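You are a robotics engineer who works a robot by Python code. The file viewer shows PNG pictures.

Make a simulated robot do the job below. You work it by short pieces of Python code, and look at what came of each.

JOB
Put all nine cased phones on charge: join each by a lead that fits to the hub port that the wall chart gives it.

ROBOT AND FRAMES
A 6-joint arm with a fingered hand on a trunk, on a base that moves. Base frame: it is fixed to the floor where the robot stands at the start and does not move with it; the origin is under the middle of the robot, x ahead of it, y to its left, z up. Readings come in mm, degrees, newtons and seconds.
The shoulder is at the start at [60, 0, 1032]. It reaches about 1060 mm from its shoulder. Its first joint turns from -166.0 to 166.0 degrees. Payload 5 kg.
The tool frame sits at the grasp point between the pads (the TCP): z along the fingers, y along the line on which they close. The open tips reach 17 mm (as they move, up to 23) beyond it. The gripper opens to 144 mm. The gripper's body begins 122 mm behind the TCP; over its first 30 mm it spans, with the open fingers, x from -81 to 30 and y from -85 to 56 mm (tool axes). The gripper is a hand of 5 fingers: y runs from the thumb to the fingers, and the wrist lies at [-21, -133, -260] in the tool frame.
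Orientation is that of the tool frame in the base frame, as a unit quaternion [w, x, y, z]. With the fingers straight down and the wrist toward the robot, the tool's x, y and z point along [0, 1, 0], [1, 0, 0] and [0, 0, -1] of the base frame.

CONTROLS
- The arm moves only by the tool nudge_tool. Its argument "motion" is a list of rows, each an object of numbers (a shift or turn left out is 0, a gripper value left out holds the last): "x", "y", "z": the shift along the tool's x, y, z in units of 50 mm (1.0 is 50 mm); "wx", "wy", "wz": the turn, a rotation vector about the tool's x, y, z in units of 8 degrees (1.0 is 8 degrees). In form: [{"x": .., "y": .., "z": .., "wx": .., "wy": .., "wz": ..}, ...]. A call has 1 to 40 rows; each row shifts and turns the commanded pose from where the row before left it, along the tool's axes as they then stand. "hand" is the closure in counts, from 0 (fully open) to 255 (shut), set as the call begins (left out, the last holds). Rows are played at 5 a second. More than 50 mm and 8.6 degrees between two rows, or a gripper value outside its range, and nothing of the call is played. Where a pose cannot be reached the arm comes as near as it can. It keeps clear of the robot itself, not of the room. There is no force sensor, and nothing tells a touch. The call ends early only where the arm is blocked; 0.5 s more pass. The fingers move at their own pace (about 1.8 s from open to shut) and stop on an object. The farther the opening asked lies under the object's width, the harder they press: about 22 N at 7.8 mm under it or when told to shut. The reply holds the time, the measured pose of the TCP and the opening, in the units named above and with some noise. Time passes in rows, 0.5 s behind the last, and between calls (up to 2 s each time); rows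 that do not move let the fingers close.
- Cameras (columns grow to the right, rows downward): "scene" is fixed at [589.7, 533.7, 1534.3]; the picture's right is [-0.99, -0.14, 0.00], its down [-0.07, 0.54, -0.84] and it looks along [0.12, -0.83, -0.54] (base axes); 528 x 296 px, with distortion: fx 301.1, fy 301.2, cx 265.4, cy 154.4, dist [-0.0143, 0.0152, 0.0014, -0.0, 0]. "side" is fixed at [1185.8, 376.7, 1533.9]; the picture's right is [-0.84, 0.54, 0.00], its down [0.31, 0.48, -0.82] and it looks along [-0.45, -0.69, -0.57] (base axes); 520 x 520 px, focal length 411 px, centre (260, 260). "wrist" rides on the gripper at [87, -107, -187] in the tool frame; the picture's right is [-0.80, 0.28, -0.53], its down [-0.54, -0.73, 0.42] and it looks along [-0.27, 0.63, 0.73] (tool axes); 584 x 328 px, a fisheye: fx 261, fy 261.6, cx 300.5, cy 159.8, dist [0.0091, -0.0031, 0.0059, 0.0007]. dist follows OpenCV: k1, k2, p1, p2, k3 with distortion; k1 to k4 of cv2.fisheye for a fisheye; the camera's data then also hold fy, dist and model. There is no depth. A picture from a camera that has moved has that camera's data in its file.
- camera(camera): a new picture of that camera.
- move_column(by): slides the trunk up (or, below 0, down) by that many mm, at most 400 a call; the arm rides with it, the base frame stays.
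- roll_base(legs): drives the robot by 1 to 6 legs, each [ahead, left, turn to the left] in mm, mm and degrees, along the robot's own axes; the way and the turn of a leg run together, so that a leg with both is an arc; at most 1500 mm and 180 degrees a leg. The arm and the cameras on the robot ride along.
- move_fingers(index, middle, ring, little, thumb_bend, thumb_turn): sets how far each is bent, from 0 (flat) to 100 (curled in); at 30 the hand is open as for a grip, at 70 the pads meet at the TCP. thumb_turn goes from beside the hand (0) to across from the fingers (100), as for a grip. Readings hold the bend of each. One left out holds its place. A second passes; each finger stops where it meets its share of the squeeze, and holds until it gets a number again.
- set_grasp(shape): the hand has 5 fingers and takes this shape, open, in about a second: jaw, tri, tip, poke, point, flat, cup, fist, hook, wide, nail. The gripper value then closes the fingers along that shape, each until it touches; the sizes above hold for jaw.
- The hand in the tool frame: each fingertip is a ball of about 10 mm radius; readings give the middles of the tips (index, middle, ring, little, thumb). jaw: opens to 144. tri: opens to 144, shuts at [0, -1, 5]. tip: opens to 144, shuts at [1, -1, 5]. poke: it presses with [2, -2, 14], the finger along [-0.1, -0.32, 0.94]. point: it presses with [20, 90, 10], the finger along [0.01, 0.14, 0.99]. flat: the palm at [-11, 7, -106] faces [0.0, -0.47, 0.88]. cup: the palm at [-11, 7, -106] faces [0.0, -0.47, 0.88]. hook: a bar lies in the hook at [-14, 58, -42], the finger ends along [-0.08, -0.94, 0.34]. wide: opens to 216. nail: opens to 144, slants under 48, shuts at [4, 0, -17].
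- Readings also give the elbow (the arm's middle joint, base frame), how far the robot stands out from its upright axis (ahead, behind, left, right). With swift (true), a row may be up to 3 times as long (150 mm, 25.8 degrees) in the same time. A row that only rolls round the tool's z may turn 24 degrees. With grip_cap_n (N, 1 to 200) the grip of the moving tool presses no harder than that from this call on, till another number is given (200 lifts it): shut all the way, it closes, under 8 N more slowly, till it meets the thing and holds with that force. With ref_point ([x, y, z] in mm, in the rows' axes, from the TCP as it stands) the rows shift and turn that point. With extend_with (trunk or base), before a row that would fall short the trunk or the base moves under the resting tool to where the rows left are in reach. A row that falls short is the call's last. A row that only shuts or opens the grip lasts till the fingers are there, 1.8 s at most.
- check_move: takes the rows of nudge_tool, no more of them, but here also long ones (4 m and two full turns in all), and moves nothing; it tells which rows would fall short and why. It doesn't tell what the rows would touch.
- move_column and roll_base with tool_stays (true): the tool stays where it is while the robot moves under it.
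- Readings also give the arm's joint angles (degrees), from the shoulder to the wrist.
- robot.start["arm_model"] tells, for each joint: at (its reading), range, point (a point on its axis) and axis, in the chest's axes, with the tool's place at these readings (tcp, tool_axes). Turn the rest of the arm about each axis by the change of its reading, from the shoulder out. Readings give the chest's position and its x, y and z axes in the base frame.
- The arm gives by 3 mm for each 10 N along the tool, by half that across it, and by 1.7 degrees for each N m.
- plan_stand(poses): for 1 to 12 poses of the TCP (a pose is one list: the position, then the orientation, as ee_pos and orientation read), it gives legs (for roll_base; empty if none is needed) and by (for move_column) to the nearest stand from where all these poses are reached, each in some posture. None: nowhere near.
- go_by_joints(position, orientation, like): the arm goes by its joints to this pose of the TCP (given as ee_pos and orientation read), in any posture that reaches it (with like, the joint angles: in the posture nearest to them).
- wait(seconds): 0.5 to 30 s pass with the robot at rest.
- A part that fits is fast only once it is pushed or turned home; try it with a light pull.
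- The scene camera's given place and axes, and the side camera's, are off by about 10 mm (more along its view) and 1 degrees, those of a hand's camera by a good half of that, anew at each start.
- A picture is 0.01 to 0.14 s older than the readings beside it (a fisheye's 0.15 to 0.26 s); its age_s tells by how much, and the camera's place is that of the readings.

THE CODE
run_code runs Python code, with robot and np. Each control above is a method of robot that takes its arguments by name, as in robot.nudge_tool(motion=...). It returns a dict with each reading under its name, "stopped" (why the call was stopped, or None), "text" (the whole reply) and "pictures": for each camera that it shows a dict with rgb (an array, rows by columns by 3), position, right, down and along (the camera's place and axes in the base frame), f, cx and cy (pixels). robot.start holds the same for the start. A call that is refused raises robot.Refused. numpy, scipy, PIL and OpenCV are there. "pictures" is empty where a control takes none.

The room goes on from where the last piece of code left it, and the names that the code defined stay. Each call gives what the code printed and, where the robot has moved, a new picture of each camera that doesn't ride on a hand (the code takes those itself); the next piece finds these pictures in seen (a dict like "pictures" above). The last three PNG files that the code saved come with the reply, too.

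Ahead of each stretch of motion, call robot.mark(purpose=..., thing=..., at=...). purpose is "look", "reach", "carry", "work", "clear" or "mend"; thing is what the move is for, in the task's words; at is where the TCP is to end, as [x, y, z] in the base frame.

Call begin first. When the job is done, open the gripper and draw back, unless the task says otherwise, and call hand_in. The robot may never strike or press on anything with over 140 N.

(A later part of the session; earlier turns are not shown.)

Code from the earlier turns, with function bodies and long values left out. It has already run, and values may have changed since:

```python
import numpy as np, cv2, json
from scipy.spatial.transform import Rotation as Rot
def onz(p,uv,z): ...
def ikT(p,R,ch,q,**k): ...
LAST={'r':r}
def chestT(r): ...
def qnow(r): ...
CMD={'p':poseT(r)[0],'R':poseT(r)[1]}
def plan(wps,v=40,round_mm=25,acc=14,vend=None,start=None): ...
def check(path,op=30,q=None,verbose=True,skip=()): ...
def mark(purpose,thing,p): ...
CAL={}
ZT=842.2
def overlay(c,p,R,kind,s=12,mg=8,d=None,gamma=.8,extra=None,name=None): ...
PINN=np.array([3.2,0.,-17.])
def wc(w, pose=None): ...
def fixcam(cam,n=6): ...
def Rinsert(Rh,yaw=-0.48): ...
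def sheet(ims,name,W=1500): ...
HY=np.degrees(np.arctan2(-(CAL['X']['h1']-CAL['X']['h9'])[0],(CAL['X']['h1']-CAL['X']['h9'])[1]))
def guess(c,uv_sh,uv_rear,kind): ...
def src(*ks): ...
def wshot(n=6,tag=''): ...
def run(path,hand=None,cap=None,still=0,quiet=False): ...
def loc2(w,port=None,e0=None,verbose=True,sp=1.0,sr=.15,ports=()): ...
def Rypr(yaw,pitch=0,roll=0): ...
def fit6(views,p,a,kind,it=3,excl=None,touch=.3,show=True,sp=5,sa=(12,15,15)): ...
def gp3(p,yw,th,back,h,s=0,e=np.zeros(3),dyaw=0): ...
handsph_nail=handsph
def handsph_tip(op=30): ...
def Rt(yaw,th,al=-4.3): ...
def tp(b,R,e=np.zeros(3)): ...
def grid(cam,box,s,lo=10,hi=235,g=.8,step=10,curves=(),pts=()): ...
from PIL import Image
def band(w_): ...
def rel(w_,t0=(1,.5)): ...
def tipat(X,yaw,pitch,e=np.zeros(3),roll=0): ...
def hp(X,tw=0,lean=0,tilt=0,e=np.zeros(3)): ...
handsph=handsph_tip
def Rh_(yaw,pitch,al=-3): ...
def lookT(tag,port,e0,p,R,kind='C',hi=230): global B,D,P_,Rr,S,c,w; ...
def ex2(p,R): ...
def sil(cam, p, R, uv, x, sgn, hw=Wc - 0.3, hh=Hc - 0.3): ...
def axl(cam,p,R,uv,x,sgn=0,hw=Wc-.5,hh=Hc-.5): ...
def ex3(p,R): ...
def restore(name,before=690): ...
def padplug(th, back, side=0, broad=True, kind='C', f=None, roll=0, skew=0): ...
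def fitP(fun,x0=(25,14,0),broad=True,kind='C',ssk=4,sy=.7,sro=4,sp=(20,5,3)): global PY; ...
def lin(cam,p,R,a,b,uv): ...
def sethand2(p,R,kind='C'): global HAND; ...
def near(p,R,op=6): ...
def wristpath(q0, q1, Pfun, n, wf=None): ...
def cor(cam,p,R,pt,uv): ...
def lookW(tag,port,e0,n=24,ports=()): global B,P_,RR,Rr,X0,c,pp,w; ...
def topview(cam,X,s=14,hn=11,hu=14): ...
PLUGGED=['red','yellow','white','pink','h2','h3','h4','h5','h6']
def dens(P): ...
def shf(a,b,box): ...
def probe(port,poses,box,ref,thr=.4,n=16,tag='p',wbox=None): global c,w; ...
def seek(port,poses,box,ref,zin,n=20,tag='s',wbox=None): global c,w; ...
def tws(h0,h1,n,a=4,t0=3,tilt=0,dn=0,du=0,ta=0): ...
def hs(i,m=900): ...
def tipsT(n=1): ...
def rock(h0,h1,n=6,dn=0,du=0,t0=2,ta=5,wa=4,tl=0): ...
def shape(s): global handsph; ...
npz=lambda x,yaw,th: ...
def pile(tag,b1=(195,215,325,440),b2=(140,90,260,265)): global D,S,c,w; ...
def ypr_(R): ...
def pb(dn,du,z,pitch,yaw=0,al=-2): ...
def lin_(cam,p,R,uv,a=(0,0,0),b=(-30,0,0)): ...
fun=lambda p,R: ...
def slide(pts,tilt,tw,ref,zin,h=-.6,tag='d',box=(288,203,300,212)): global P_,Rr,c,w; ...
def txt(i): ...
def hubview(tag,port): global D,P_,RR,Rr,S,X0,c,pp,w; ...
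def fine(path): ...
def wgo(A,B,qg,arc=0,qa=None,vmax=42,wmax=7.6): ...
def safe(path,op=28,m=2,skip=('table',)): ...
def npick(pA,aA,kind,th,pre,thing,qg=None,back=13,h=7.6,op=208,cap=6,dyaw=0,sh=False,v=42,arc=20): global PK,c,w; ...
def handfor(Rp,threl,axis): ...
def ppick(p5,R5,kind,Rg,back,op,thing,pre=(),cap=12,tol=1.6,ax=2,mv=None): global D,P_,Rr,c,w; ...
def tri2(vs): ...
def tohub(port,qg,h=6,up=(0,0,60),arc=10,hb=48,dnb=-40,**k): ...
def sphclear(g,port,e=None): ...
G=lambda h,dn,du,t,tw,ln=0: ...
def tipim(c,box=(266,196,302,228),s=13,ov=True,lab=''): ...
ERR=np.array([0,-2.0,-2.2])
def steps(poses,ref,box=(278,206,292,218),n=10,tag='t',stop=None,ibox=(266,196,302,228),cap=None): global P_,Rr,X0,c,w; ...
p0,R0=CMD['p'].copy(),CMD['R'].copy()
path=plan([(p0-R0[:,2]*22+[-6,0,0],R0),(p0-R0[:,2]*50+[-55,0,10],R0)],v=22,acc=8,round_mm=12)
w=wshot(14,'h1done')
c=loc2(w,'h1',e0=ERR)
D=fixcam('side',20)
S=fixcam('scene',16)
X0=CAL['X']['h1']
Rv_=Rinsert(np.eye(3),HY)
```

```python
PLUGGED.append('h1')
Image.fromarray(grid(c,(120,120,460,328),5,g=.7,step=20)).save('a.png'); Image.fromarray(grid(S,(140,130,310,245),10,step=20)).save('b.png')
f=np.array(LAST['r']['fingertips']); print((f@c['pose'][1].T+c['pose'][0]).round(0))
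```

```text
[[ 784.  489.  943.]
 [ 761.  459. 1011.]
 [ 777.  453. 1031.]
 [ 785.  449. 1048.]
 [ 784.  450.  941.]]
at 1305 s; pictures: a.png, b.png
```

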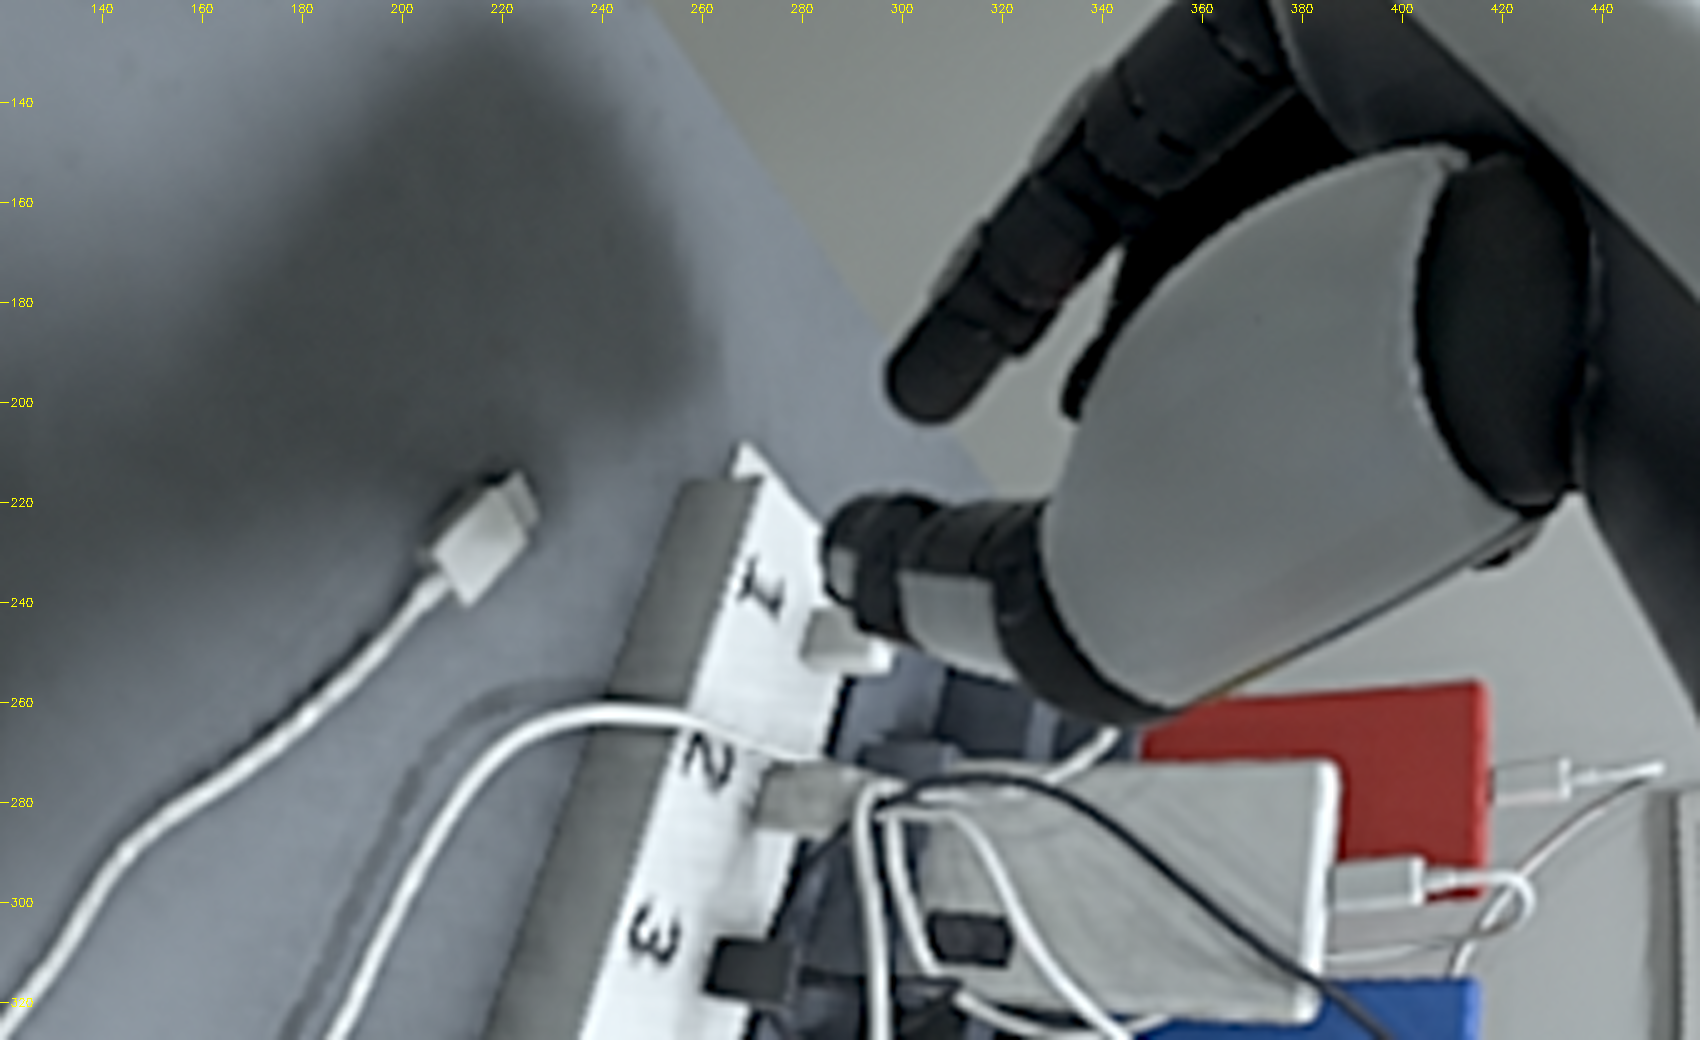

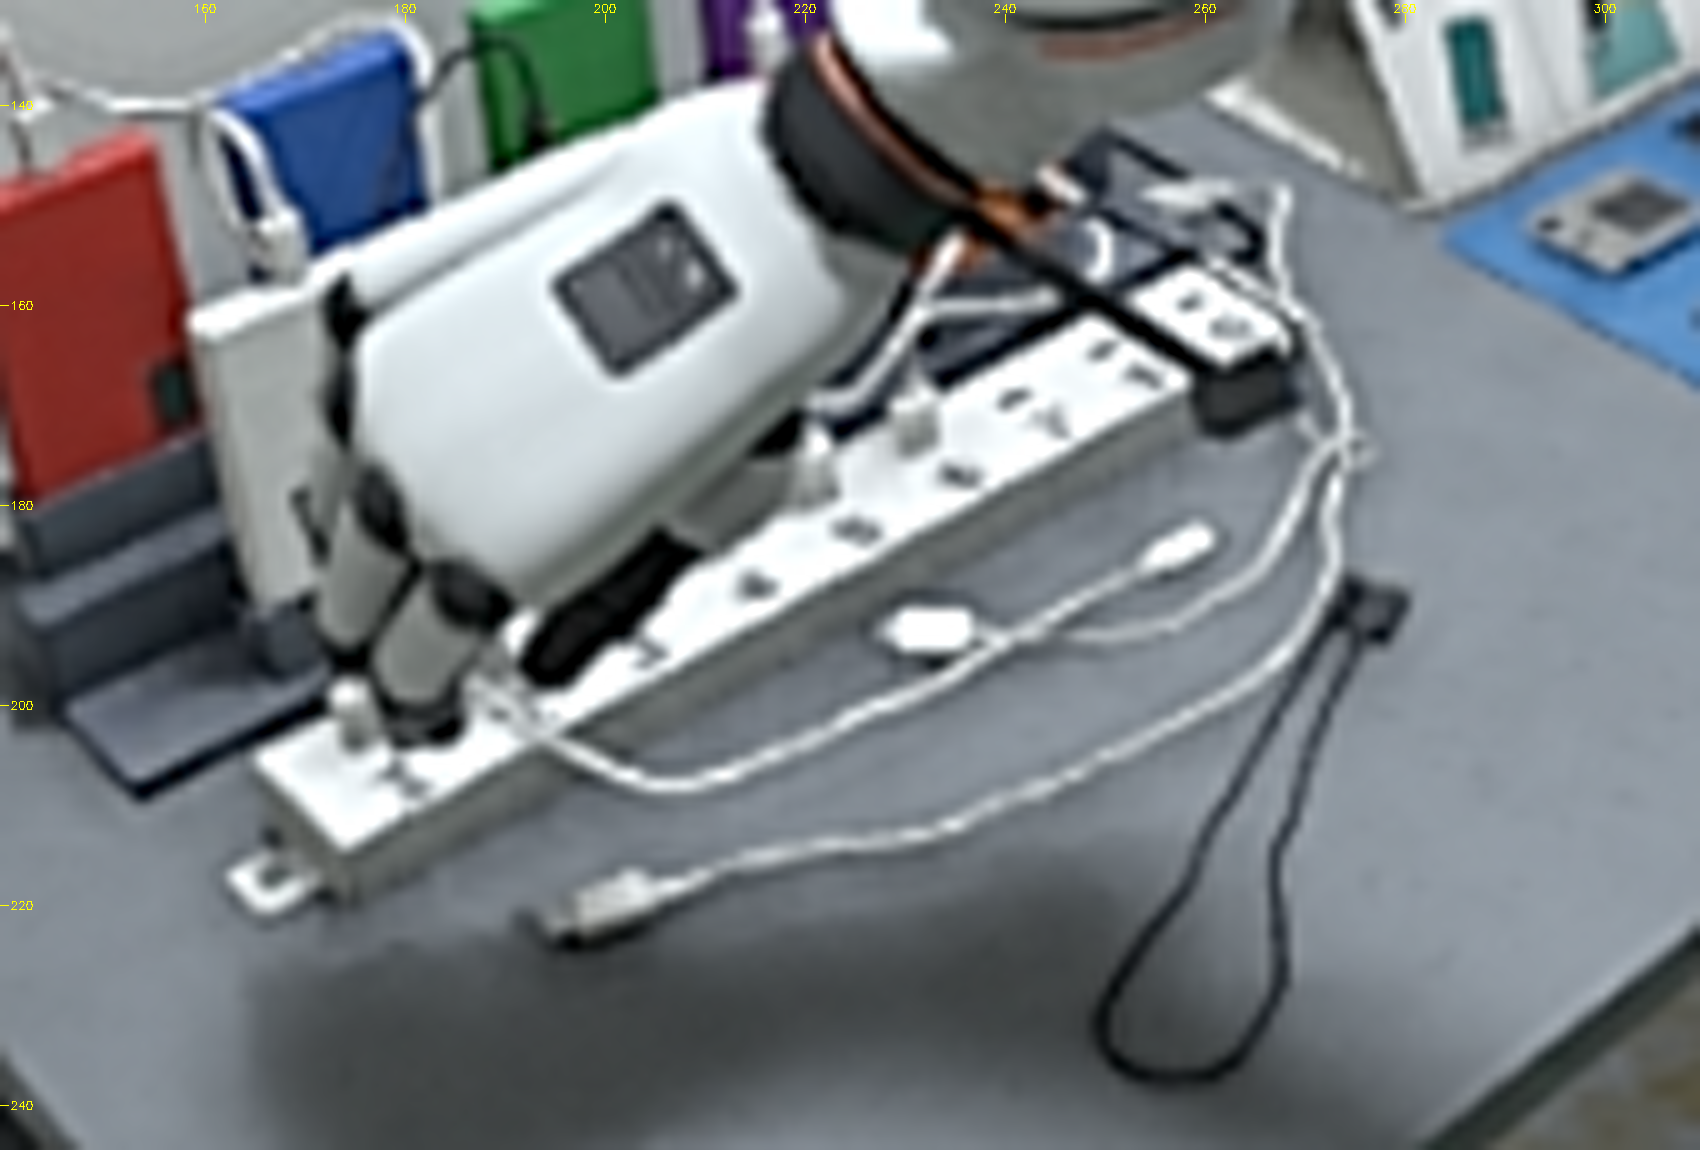

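```python
p,yw=guess(S,(259.8,183),(254,185.5),'C'); p,a=fit6([S],p,[yw,0,0],'C',touch=.1,show=False,sa=(12,2,2)); Image.fromarray(overlay(S,p,Rypr(*a),'C',s=16,mg=8)).save('b.png')
ch=chestT(LAST['r']); print(qnow(LAST['r']))
for X,y_,t_ in (([690,648,ZT+2],-30,10),([690,648,ZT+2],-50,10),([690,648,ZT+2],-70,10)):
    q,e_,_=ikT(*npz(X,y_,t_),ch,np.array([-20,30,95,-65,100,80.])); print(y_,q.round(0),round(e_,1))
p,a=npick(p,a,'C',0,[(CMD['p']+[-30,-25,15],CMD['R'])],'phone plug of the blue phone\'s lead',qg=(45,10,126,50,20,-80),dyaw=180,op=216,sh=True,back=12,h=7.4)
D=fixcam('side',10); Image.fromarray(grid(D,(170,240,340,420),5,step=20)).save('a.png')
```

```text
fit6 [775.7 189.9 847.4] h 5.2 ypr [-98.9  -2.8   9. ] rms 6.2 low -0.0
[  20.3    8.2  116.4 -103.1  -39.8   57.4]
-30 [-16.  72.  27. -84. 160. 104.] 0.0
-50 [-13.  75.  20. -98. 164.  97.] 142.3
-70 [ -9.  76.  17. -82. 164. 120.] 117.1
rows 24 ikerr 0.0 qend [ 36.   9. 129. -54.   9.  58.] qmin [  20.   -6.  116. -104.  -42.   30.] qmax [ 38.   9. 137. -30.  13.  59.] dq [ 2.  4.  2. 25.  4. 28.]
  clear {'table': (-12.0, 11, 23), 'hub': (-3.5, 21, 23), 'plate': (65.2, 6, 23)}
Traceback (most recent call last):
  File "code810", line 5, in <module>
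    p,a=npick(p,a,'C',0,[(CMD['p']+[-30,-25,15],CMD['R'])],'phone plug of the blue phone\'s lead',qg=(45,10,126,50,20,-80),dyaw=180,op=216,sh=True,back=12,h=7.4)
        ~~~~~^^^^^^^^^^^^^^^^^^^^^^^^^^^^^^^^^^^^^^^^^^^^^^^^^^^^^^^^^^^^^^^^^^^^^^^^^^^^^^^^^^^^^^^^^^^^^^^^^^^^^^^^^^^^^^^^^^^^^^^^^^^^^^^^^^^^^^^^^^^^^^^^^^^^
  File "code794", line 19, in npick
    path=fine(path); safe(path+[g])
                     ~~~~^^^^^^^^^^
  File "code794", line 12, in safe
    assert e_<1 and dq<36 and all(x[0]>m for k,x in wo.items() if k not in skip),(e_,dq); return qs
           ^^^^^^^^^^^^^^^^^^^^^^^^^^^^^^^^^^^^^^^^^^^^^^^^^^^^^^^^^^^^^^^^^^^^^
AssertionError: (np.float64(0.04937363775660563), np.float64(28.223342076166055))
at 1305 s; pictures: b.png
```

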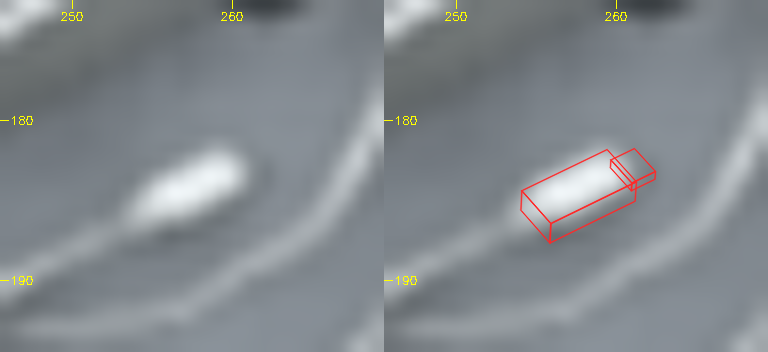

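```python
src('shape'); ch=chestT(LAST['r']); print(ch[0].round(0))
for u_ in (470,330,200):
  for g_,qg in ((npz([505,u_,ZT+2],0,10),[0,5,130,-60,90,86]),(tp([505,u_,ZT-15],Rt(180,17)),[30,0,140,30,70,-140]),(tp([505,u_,ZT-15],Rt(180,17)),[30,0,140,-150,-70,40])):
    q,e_,_=ikT(*g_,ch,np.array(qg,float)); print(u_,q.round(0),round(e_,1))
_np=npick
def npick(*a,**k):
    global handsph
    handsph=handsph_nail; return _np(*a,**k)
p,a=npick(p,a,'C',0,[(CMD['p']+[-30,-25,15],CMD['R'])],'phone plug of the blue phone\'s lead',qg=(36,9,129,-54,15,58),dyaw=180,op=216,sh=True,back=12,h=7.4)
D=fixcam('side',10); Image.fromarray(grid(D,(170,240,340,420),5,step=20)).save('a.png')
```

```text
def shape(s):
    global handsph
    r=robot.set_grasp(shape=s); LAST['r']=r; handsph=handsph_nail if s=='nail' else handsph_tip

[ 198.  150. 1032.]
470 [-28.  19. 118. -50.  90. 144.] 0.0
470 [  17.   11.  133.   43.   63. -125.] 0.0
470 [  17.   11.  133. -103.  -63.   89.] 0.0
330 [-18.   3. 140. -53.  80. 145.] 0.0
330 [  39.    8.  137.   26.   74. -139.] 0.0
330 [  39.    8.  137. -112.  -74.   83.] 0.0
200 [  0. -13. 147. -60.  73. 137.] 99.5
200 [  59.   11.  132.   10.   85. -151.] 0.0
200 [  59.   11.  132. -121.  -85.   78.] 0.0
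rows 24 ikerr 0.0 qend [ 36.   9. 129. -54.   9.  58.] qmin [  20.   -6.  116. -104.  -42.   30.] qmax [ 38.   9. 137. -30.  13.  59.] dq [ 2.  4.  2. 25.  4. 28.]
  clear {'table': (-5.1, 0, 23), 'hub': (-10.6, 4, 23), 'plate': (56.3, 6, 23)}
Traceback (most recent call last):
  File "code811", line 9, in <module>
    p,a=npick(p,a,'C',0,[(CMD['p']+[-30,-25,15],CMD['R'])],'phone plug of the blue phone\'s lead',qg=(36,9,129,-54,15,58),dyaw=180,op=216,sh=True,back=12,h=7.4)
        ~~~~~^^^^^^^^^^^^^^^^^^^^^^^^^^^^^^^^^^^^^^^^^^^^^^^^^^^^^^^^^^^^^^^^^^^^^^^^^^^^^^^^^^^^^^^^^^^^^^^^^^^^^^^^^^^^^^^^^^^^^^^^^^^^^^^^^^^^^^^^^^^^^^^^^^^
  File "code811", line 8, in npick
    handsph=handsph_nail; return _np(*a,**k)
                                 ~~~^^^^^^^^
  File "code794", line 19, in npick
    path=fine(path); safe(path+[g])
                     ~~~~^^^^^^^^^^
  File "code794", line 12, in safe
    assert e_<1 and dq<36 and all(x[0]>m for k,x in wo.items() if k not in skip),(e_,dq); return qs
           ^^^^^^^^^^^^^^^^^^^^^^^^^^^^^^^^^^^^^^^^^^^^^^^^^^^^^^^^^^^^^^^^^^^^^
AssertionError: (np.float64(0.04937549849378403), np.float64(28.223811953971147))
at 1305 s; pictures: none, as the robot has not moved
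```

```python
handsph=handsph_nail; ROLL=0
_gp3=gp3
def gp3(p,yw,th,back,h,s=0,e=np.zeros(3),dyaw=0):
    P,R=_gp3(p,yw,th,back,h,s,e,dyaw); n=P+R@PINN; R=R@Rot.from_rotvec(np.radians([ROLL,0,0])).as_matrix(); return n-R@PINN,R
for dy in (180,165,155):
  for ROLL in (0,-5,-8,5):
    g=gp3(p,a[0],0,12,7.4,dyaw=dy); print(dy,ROLL,round(g[1][2,1],2),check([g],21,q=np.array([36,9,129,-54,15,58.]),verbose=False)[1]['hub'][:2],end=' | ')
ROLL=-5
def safe(path,op=21,m=1,skip=('table',)):
    e_,wo,qs=check(path,op); dq=np.abs(np.diff(qs,axis=0)).max() if len(qs)>1 else 0
    assert e_<1 and dq<36 and all(x[0]>m for k,x in wo.items() if k not in skip),(e_,dq); return qs
p,a=npick(p,a,'C',0,[(CMD['p']+[-30,-25,15],CMD['R'])],'phone plug of the blue phone\'s lead',qg=(36,9,129,-54,25,70),dyaw=160,op=217,sh=True,back=12,h=7.6); ROLL=0
D=fixcam('side',10); Image.fromarray(grid(D,(170,240,340,420),5,step=20)).save('a.png')
```

```text
180 0 0.0 (-10.2, 4) | 180 -5 0.09 (-5.4, 4) | 180 -8 0.14 (-2.5, 4) | 180 5 -0.09 (-11.0, 4) | 165 0 0.0 (-5.8, 4) | 165 -5 0.09 (-2.4, 4) | 165 -8 0.14 (0.2, 4) | 165 5 -0.09 (-9.8, 6) | 155 0 0.0 (-3.7, 6) | 155 -5 0.09 (1.6, 4) | 155 -8 0.14 (3.8, 4) | 155 5 -0.09 (-9.2, 6) | rows 28 ikerr 0.0 qend [ 27.  10. 130. -88.  29. 103.] qmin [  20.   -6.  116. -104.  -42.   58.] qmax [ 29.  10. 136. -79.  29. 103.] dq [ 2.  6.  2.  9.  5. 12.]
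  clear {'table': (-6.0, 11, 27), 'hub': (-0.5, 4, 27), 'plate': (67.7, 6, 27)}
Traceback (most recent call last):
  File "code812", line 12, in <module>
    p,a=npick(p,a,'C',0,[(CMD['p']+[-30,-25,15],CMD['R'])],'phone plug of the blue phone\'s lead',qg=(36,9,129,-54,25,70),dyaw=160,op=217,sh=True,back=12,h=7.6); ROLL=0
        ~~~~~^^^^^^^^^^^^^^^^^^^^^^^^^^^^^^^^^^^^^^^^^^^^^^^^^^^^^^^^^^^^^^^^^^^^^^^^^^^^^^^^^^^^^^^^^^^^^^^^^^^^^^^^^^^^^^^^^^^^^^^^^^^^^^^^^^^^^^^^^^^^^^^^^^^
  File "code811", line 8, in npick
    handsph=handsph_nail; return _np(*a,**k)
                                 ~~~^^^^^^^^
  File "code794", line 19, in npick
    path=fine(path); safe(path+[g])
                     ~~~~^^^^^^^^^^
  File "code812", line 11, in safe
    assert e_<1 and dq<36 and all(x[0]>m for k,x in wo.items() if k not in skip),(e_,dq); return qs
           ^^^^^^^^^^^^^^^^^^^^^^^^^^^^^^^^^^^^^^^^^^^^^^^^^^^^^^^^^^^^^^^^^^^^^
AssertionError: (np.float64(0.03760654407304511), np.float64(11.578436536939265))
at 1305 s; pictures: none, as the robot has not moved
```

```python
ROLL=-6.5
p,a=npick(p,a,'C',0,[(CMD['p']+[-30,-25,15],CMD['R'])],'phone plug of the blue phone\'s lead',qg=(27,10,130,-88,29,103),dyaw=156,op=217,sh=True,back=12,h=7.6); ROLL=0
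if LAST['r']['gripper_width']>4:
    path=fine(plan([(CMD['p']+[-2,0,24],CMD['R']),npz([710,290,ZT+75],35,0),npz([620,420,ZT+80],5,0)],v=28,acc=8,round_mm=20)); safe(path,12,m=-3)
    mark('carry','phone plug of the blue phone\'s lead to the table edge',npz([497,450,ZT+2],0,10)[0]); run(path,cap=7,quiet=True)
pile('z1',b1=(160,240,360,420),b2=(140,130,310,270))
```

```text
rows 29 ikerr 0.0 qend [ 25.  11. 130. -90.  34. 107.] qmin [  20.   -6.  116. -104.  -42.   58.] qmax [ 27.  11. 136. -83.  34. 107.] dq [ 1.  6.  2.  7.  5. 10.]
  clear {'table': (-6.5, 11, 28), 'hub': (2.3, 4, 28)}
[-0.  -3.1 -0.3] 20.9
fit6 [777.4 190.  846. ] h 3.8 ypr [-96.4  -0.5   3.4] rms 7.9 low -0.0
3.8 [5.4, 7.0, -14.6] [1.3, -20.6, -18.8]
3.8 [5.4, 7.0, -14.6] [1.3, -20.6, -18.8]
at 1316 s; pictures: scene, side, p.png, a.png
```

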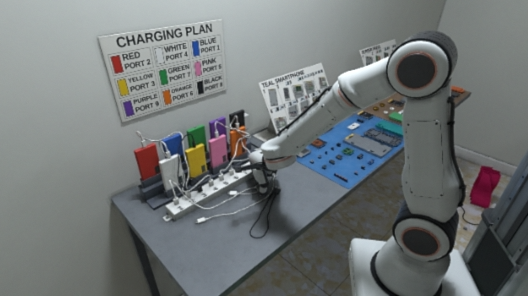

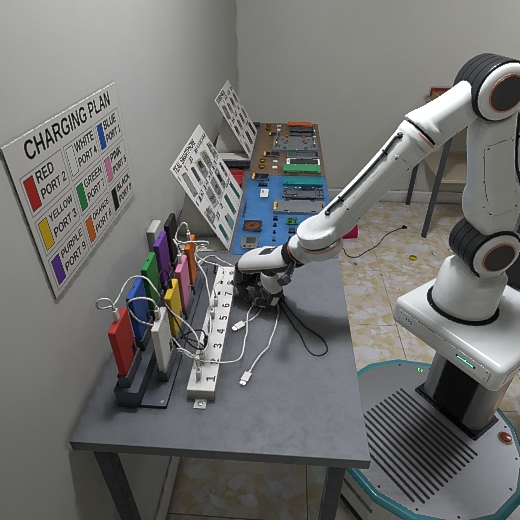

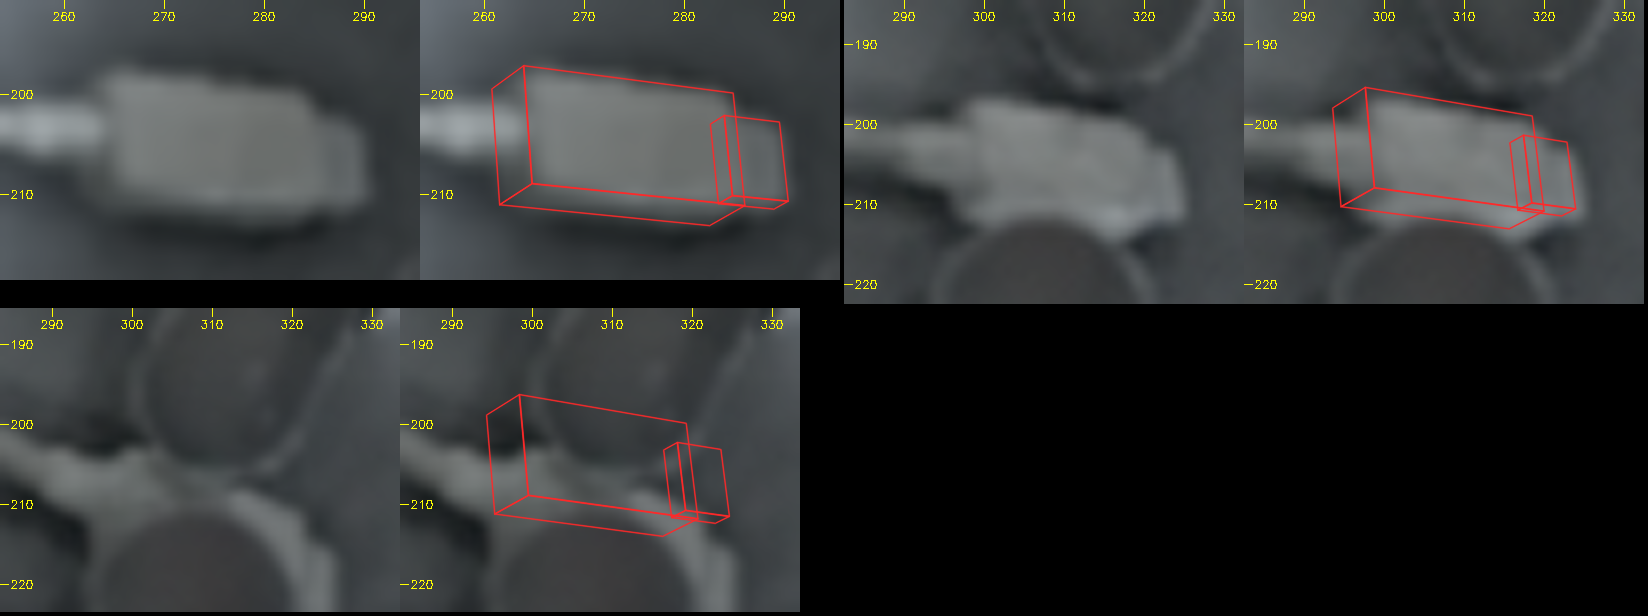

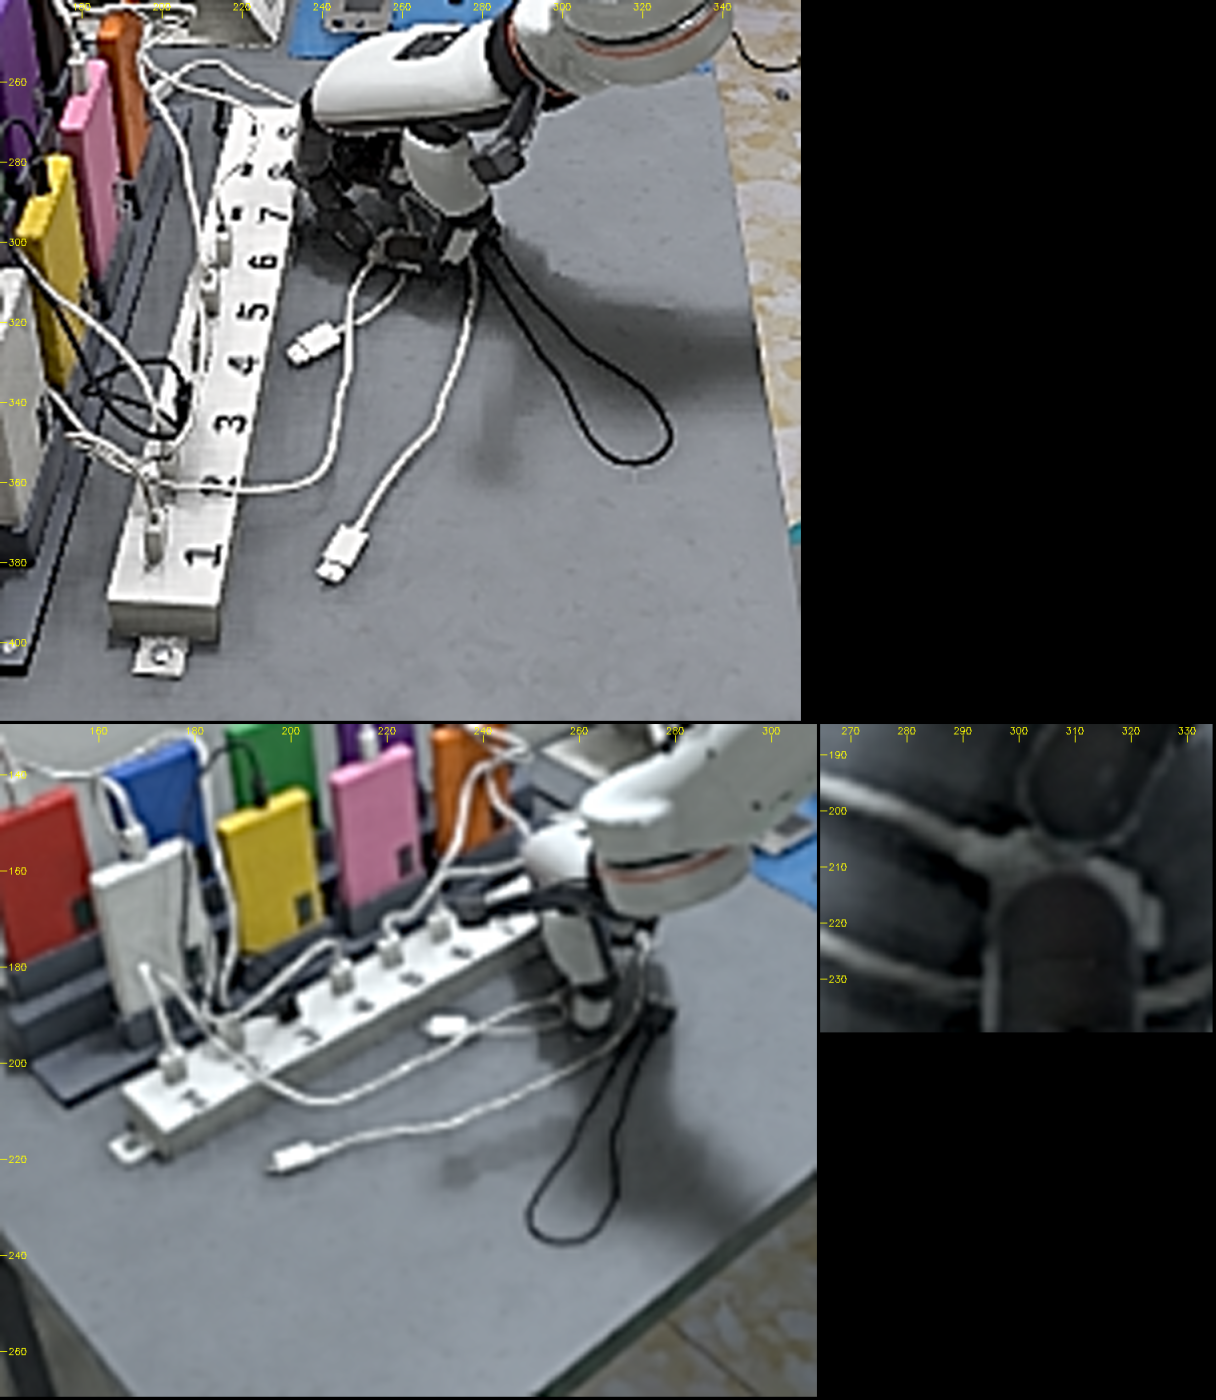

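```python
mark('carry','phone plug of the blue phone\'s lead to the table edge',npz([497,450,ZT+2],0,10)[0])
run([(CMD['p']+[0,0,2],CMD['R']),(CMD['p']+[-1,0,8],CMD['R']),(CMD['p']+[-5,2,20],CMD['R'])],quiet=True); f=LAST['r']['fingertips']; print(LAST['r']['gripper_width'],f[0],f[4])
if f[0][1]-f[4][1]>21:
    path=fine(plan([npz([710,290,ZT+75],35,0),npz([620,420,ZT+80],5,0)],v=28,acc=8,round_mm=20)); safe(path,12,m=-3); run(path,quiet=True)
pile('z1',b1=(160,240,360,420),b2=(140,130,310,270))
```

```text
1.8 [5.4, 7.0, -14.6] [3.3, -19.1, -18.3]
rows 15 ikerr 0.0 qend [-10.  16. 108. -58. 101. 111.] qmin [-10.   5. 108. -84.  34.  93.] qmax [ 24.  16. 131. -58. 101. 111.] dq [3. 2. 2. 5. 6. 3.]
  clear {'table': (16.5, 11, 0), 'hub': (22.0, 2, 0)}
1.6 [5.4, 7.0, -14.6] [3.3, -19.1, -18.3]
at 1321 s; pictures: scene, side, a.png
```

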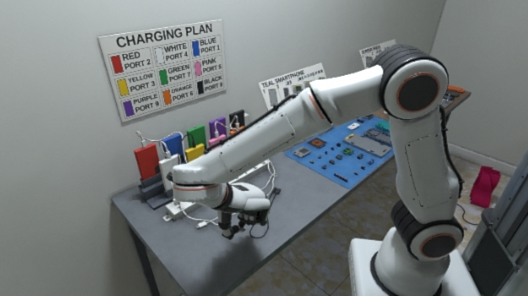

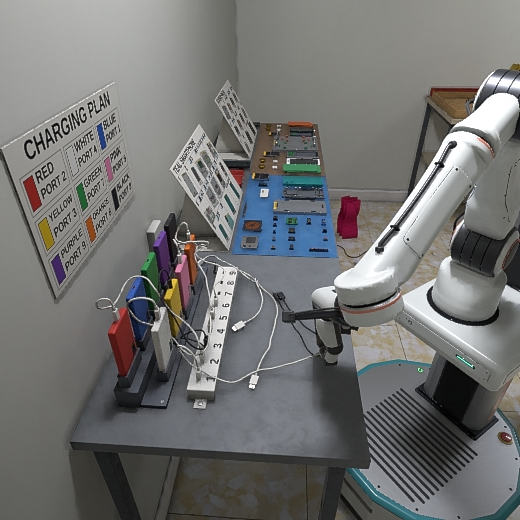

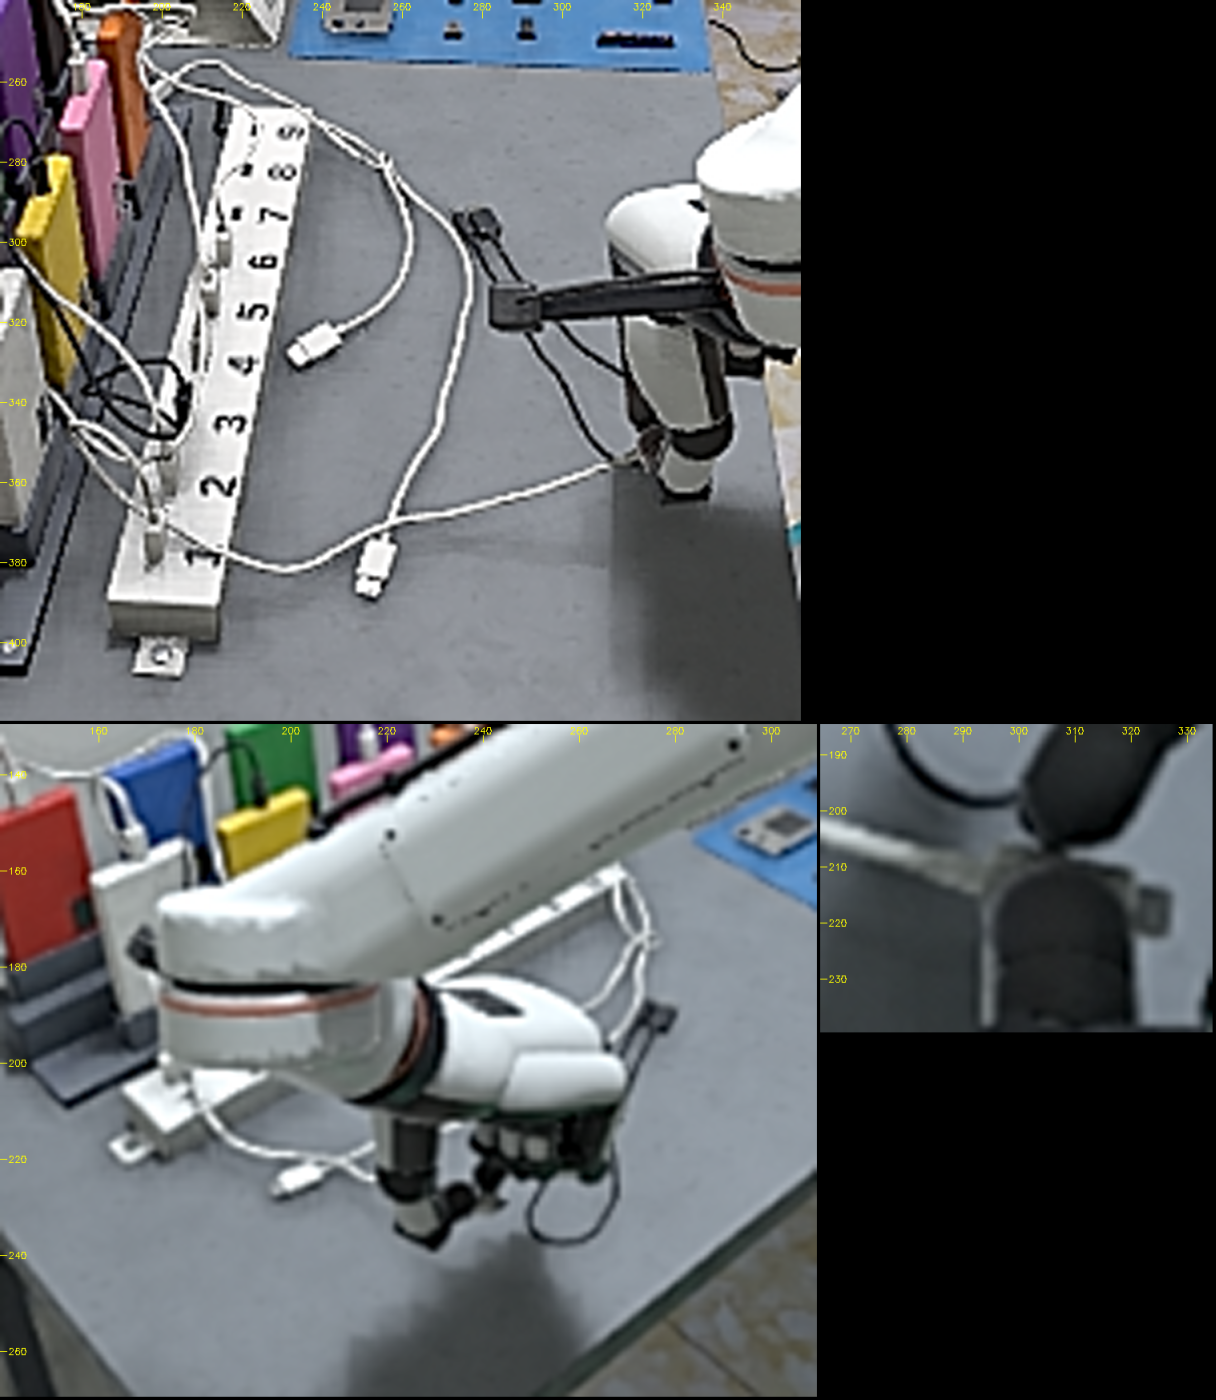

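```python
path=fine(plan([npz([545,460,ZT+55],0,5),npz([500,465,ZT+14],0,10),npz([499,465,ZT+1],0,15)],v=20,acc=8,vend=4,round_mm=14)); safe(path,12,m=-3); run(path,quiet=True,still=1); f=LAST['r']['fingertips']; print(f[0],f[4])
D=fixcam('side',8); w=wshot(4,'F0'); c=wc(w); i1=grid(D,(160,320,400,430),7,step=20); i2=grid(c,(240,185,335,240),7)
if f[0][1]-f[4][1]>21:
    run([],hand=200,still=1,quiet=True); path=plan([(CMD['p']+[0,0,45],CMD['R'])],v=20,acc=10); mark('clear','phone plug at the table edge',path[-1][0]); run(path,quiet=True,still=1)
D=fixcam('side',12); w=wshot(10,'F1'); c=wc(w); S=fixcam('scene',12)
sheet([i1,grid(D,(330,350,410,420),8),grid(c,(250,185,380,270),6),grid(S,(215,225,295,296),7)],'a.png',1960)
```

```text
rows 11 ikerr 0.0 qend [-31.  18. 122. -52.  88. 152.] qmin [-31.  15. 109. -57.  88. 112.] qmax [-11.  18. 122. -50. 100. 152.] dq [2. 1. 2. 1. 3. 6.]
  clear {'table': (23.6, 14, 10)}
[5.4, 7.0, -14.6] [3.3, -19.1, -18.3]
at 1327 s; pictures: scene, side, a.png
```

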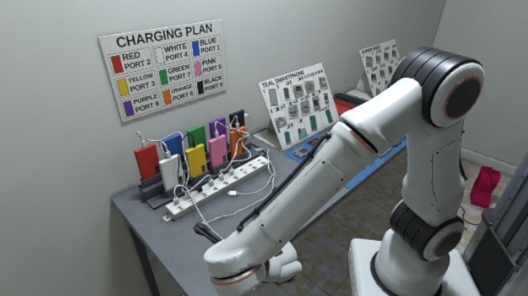

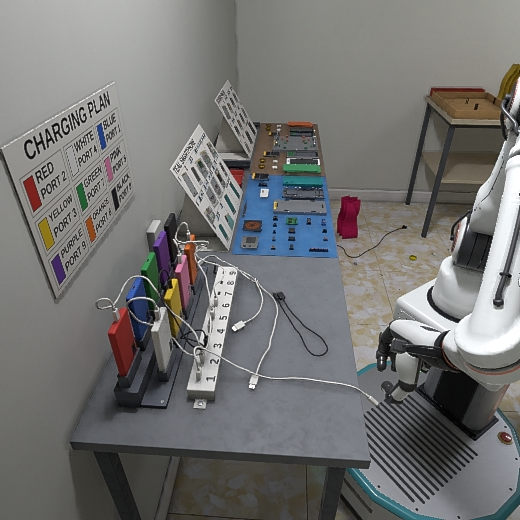

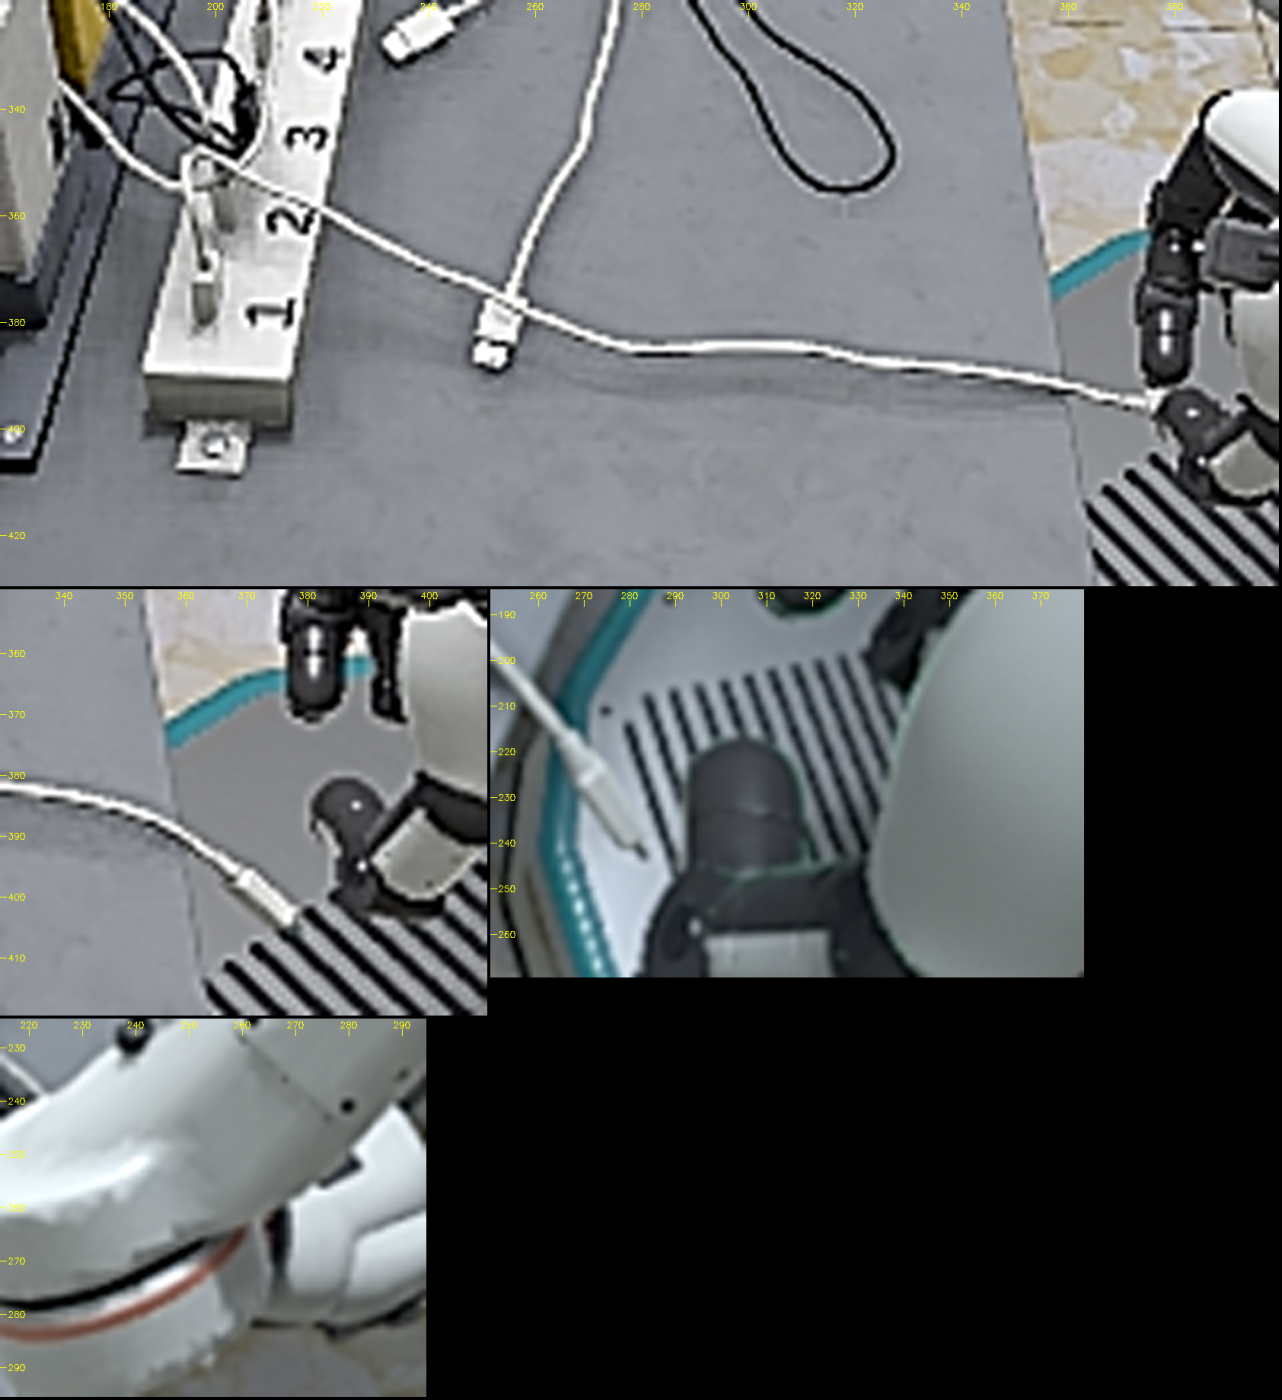

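```python
sh_=tri2([(c,(281,240.5)),(D,(376.5,403.5))]); re_=tri2([(c,(271,223)),(D,(369,396.3))]); d=sh_-re_
a0=[np.degrees(np.arctan2(d[1],d[0])),np.degrees(np.arctan2(-d[2],np.hypot(*d[:2]))),0]; print(a0,np.linalg.norm(d))
ims=[]; F=[]
for r0 in (-55,55):
    p5,a5=fit6([c,D],sh_,[a0[0],a0[1],r0],'C',touch=1e3,show=False,sp=4,sa=(10,10,20)); F.append((p5,a5)); ims+=[overlay(c,p5,Rypr(*a5),'C',s=10,mg=6),overlay(D,p5,Rypr(*a5),'C',s=16,mg=5)]
sheet(ims,'a.png',1500); handsph=handsph_tip
for p5,a5 in F:
  R5=Rypr(*a5); ax=R5[:,2]*np.sign(R5[1,2]); print('normal',ax.round(2))
  for thr in (40,50,60):
    for dr in (0,15,-15):
      ax2=Rot.from_rotvec(np.radians(dr)*R5[:,0]).apply(ax); Rg=handfor(R5,thr,ax2); g=tp(p5-R5[:,0]*13,Rg); e_,wo,qs=check([g],20,q=np.array([17,11,133,43,63,-125.]),verbose=False); print(thr,dr,round(e_),qs[0].round(0),wo['table'][:2],end=' | ')
    print()
```

```text
tri [504.2 482.1 827.7] [-0.2 -0.2  0.5  0.1]
tri [520.9 473.4 838.6] [ 0.1  0.1 -0.2 -0.1]
[np.float64(152.3704137316473), np.float64(29.93365124612696), 0] 21.655522700625404
fit6 [503.  475.3 821.2] h -21.0 ypr [164.   32.9 -52.8] rms 16.5 low -28.0
fit6 [503.2 487.5 840.4] h -1.8 ypr [151.4  16.1 103.1] rms 19.6 low -7.9
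normal [ 0.53  0.68 -0.51]
40 0 0 [ -7.   4. 130. -10.  40. -15.] (-10.5, 3) | 40 15 0 [-10.  13. 120. -24.  57.  -2.] (-12.0, 21) | 40 -15 0 [ -1.  -2. 138.  19.  29. -48.] (-4.8, 3) | 
50 0 0 [ -0.   6. 129.   4.  42. -27.] (-11.0, 3) | 50 15 0 [ -5.  12. 121. -14.  55.  -8.] (-12.0, 21) | 50 -15 0 [  6.   2. 136.  30.  37. -62.] (-8.6, 3) | 
60 0 0 [  6.   8. 129.  15.  46. -38.] (-12.0, 21) | 60 15 0 [  1.  12. 122.  -3.  54. -14.] (-12.0, 21) | 60 -15 0 [ 12.   7. 133.  36.  46. -70.] (-10.9, 3) | 
normal [ 0.52  0.82 -0.22]
40 0 0 [ 12.   1. 138.  45.  42. -75.] (-0.3, 1) | 40 15 0 [  6.   5. 130.  19.  46. -42.] (-7.0, 1) | 40 -15 0 [  19.    1.  145.   67.   50. -112.] (3.4, 0) | 
50 0 0 [ 17.   7. 136.  48.  52. -81.] (-2.2, 1) | 50 15 0 [ 12.   9. 129.  28.  52. -51.] (-8.8, 1) | 50 -15 0 [  24.    9.  140.   61.   61. -112.] (3.2, 0) | 
60 0 0 [ 22.  13. 133.  48.  61. -85.] (-12.0, 32) | 60 15 0 [ 17.  13. 129.  34.  58. -58.] (-12.0, 21) | 60 -15 0 [  27.   17.  136.   56.   71. -112.] (-4.8, 32) |
at 1327 s; pictures: a.png
```

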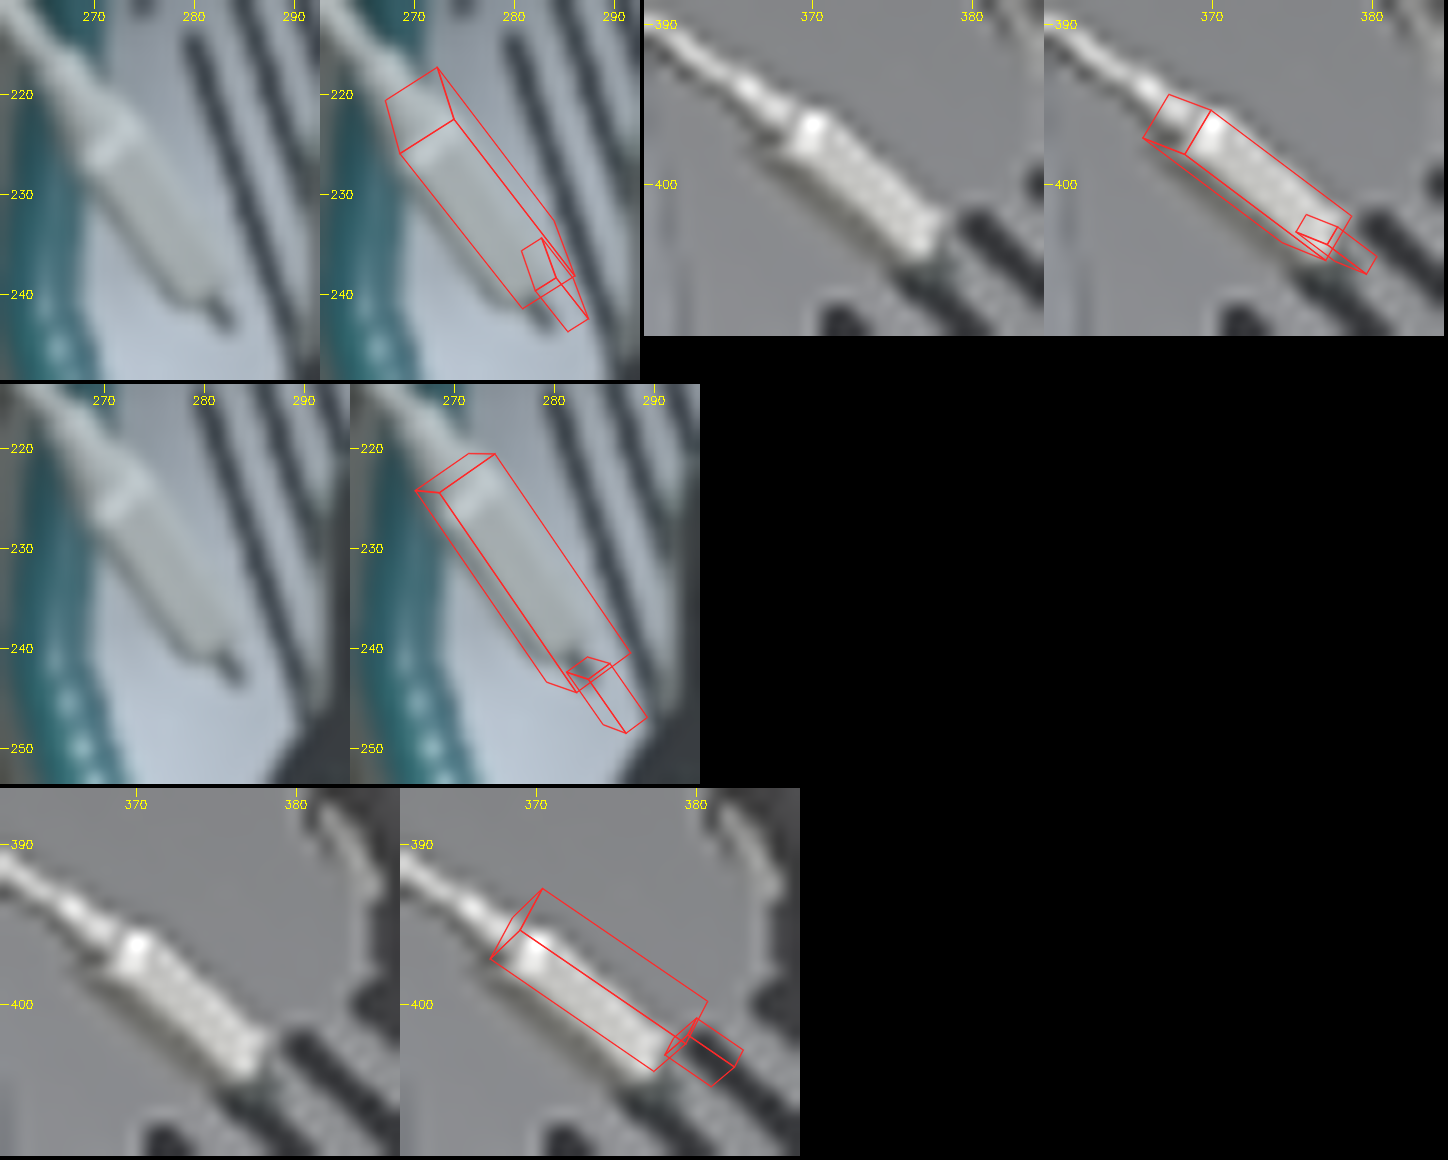

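```python
cF=c; print(np.ravel(onz(D,(358,388.5),ZT+2)).round(1))
shape('tip'); Rg=Rt(166,20,2.5); hv=tp(np.array([510,474,ZT-10.])-Rg[:,2]*42,Rg)
A=(CMD['p']+[0,0,15],CMD['R']); path=fine([A]+wgo(A,hv,(17,7,136,48,52,-81),arc=15)); safe(path,26,m=3,skip=())
mark('reach','phone plug of the blue phone\'s lead',hv[0]+Rg[:,2]*42); run(path,hand=212,quiet=True,still=1)
D=fixcam('side',14); w=wshot(12,'F2'); c=wc(w); S=fixcam('scene',14); print((c['pose'][0]-CMD['p']).round(1))
sheet([grid(D,(350,375,400,420),12),grid(c,(255,190,325,245),11),grid(S,(225,250,285,296),11)],'a.png',1960)
```

```text
[541.6 460.1 844.2]
rows 42 ikerr 0.0 qend [  16.    5.  131.   36.   61. -101.] qmin [ -31.    5.  117.  -55.   61. -101.] qmax [ 16.  13. 131.  36.  98. 144.] dq [3. 1. 1. 3. 1. 9.]
  clear {'table': (14.7, 21, 25)}
[-1.4 -3.4 -2. ]
at 1337 s; pictures: scene, side, a.png
```

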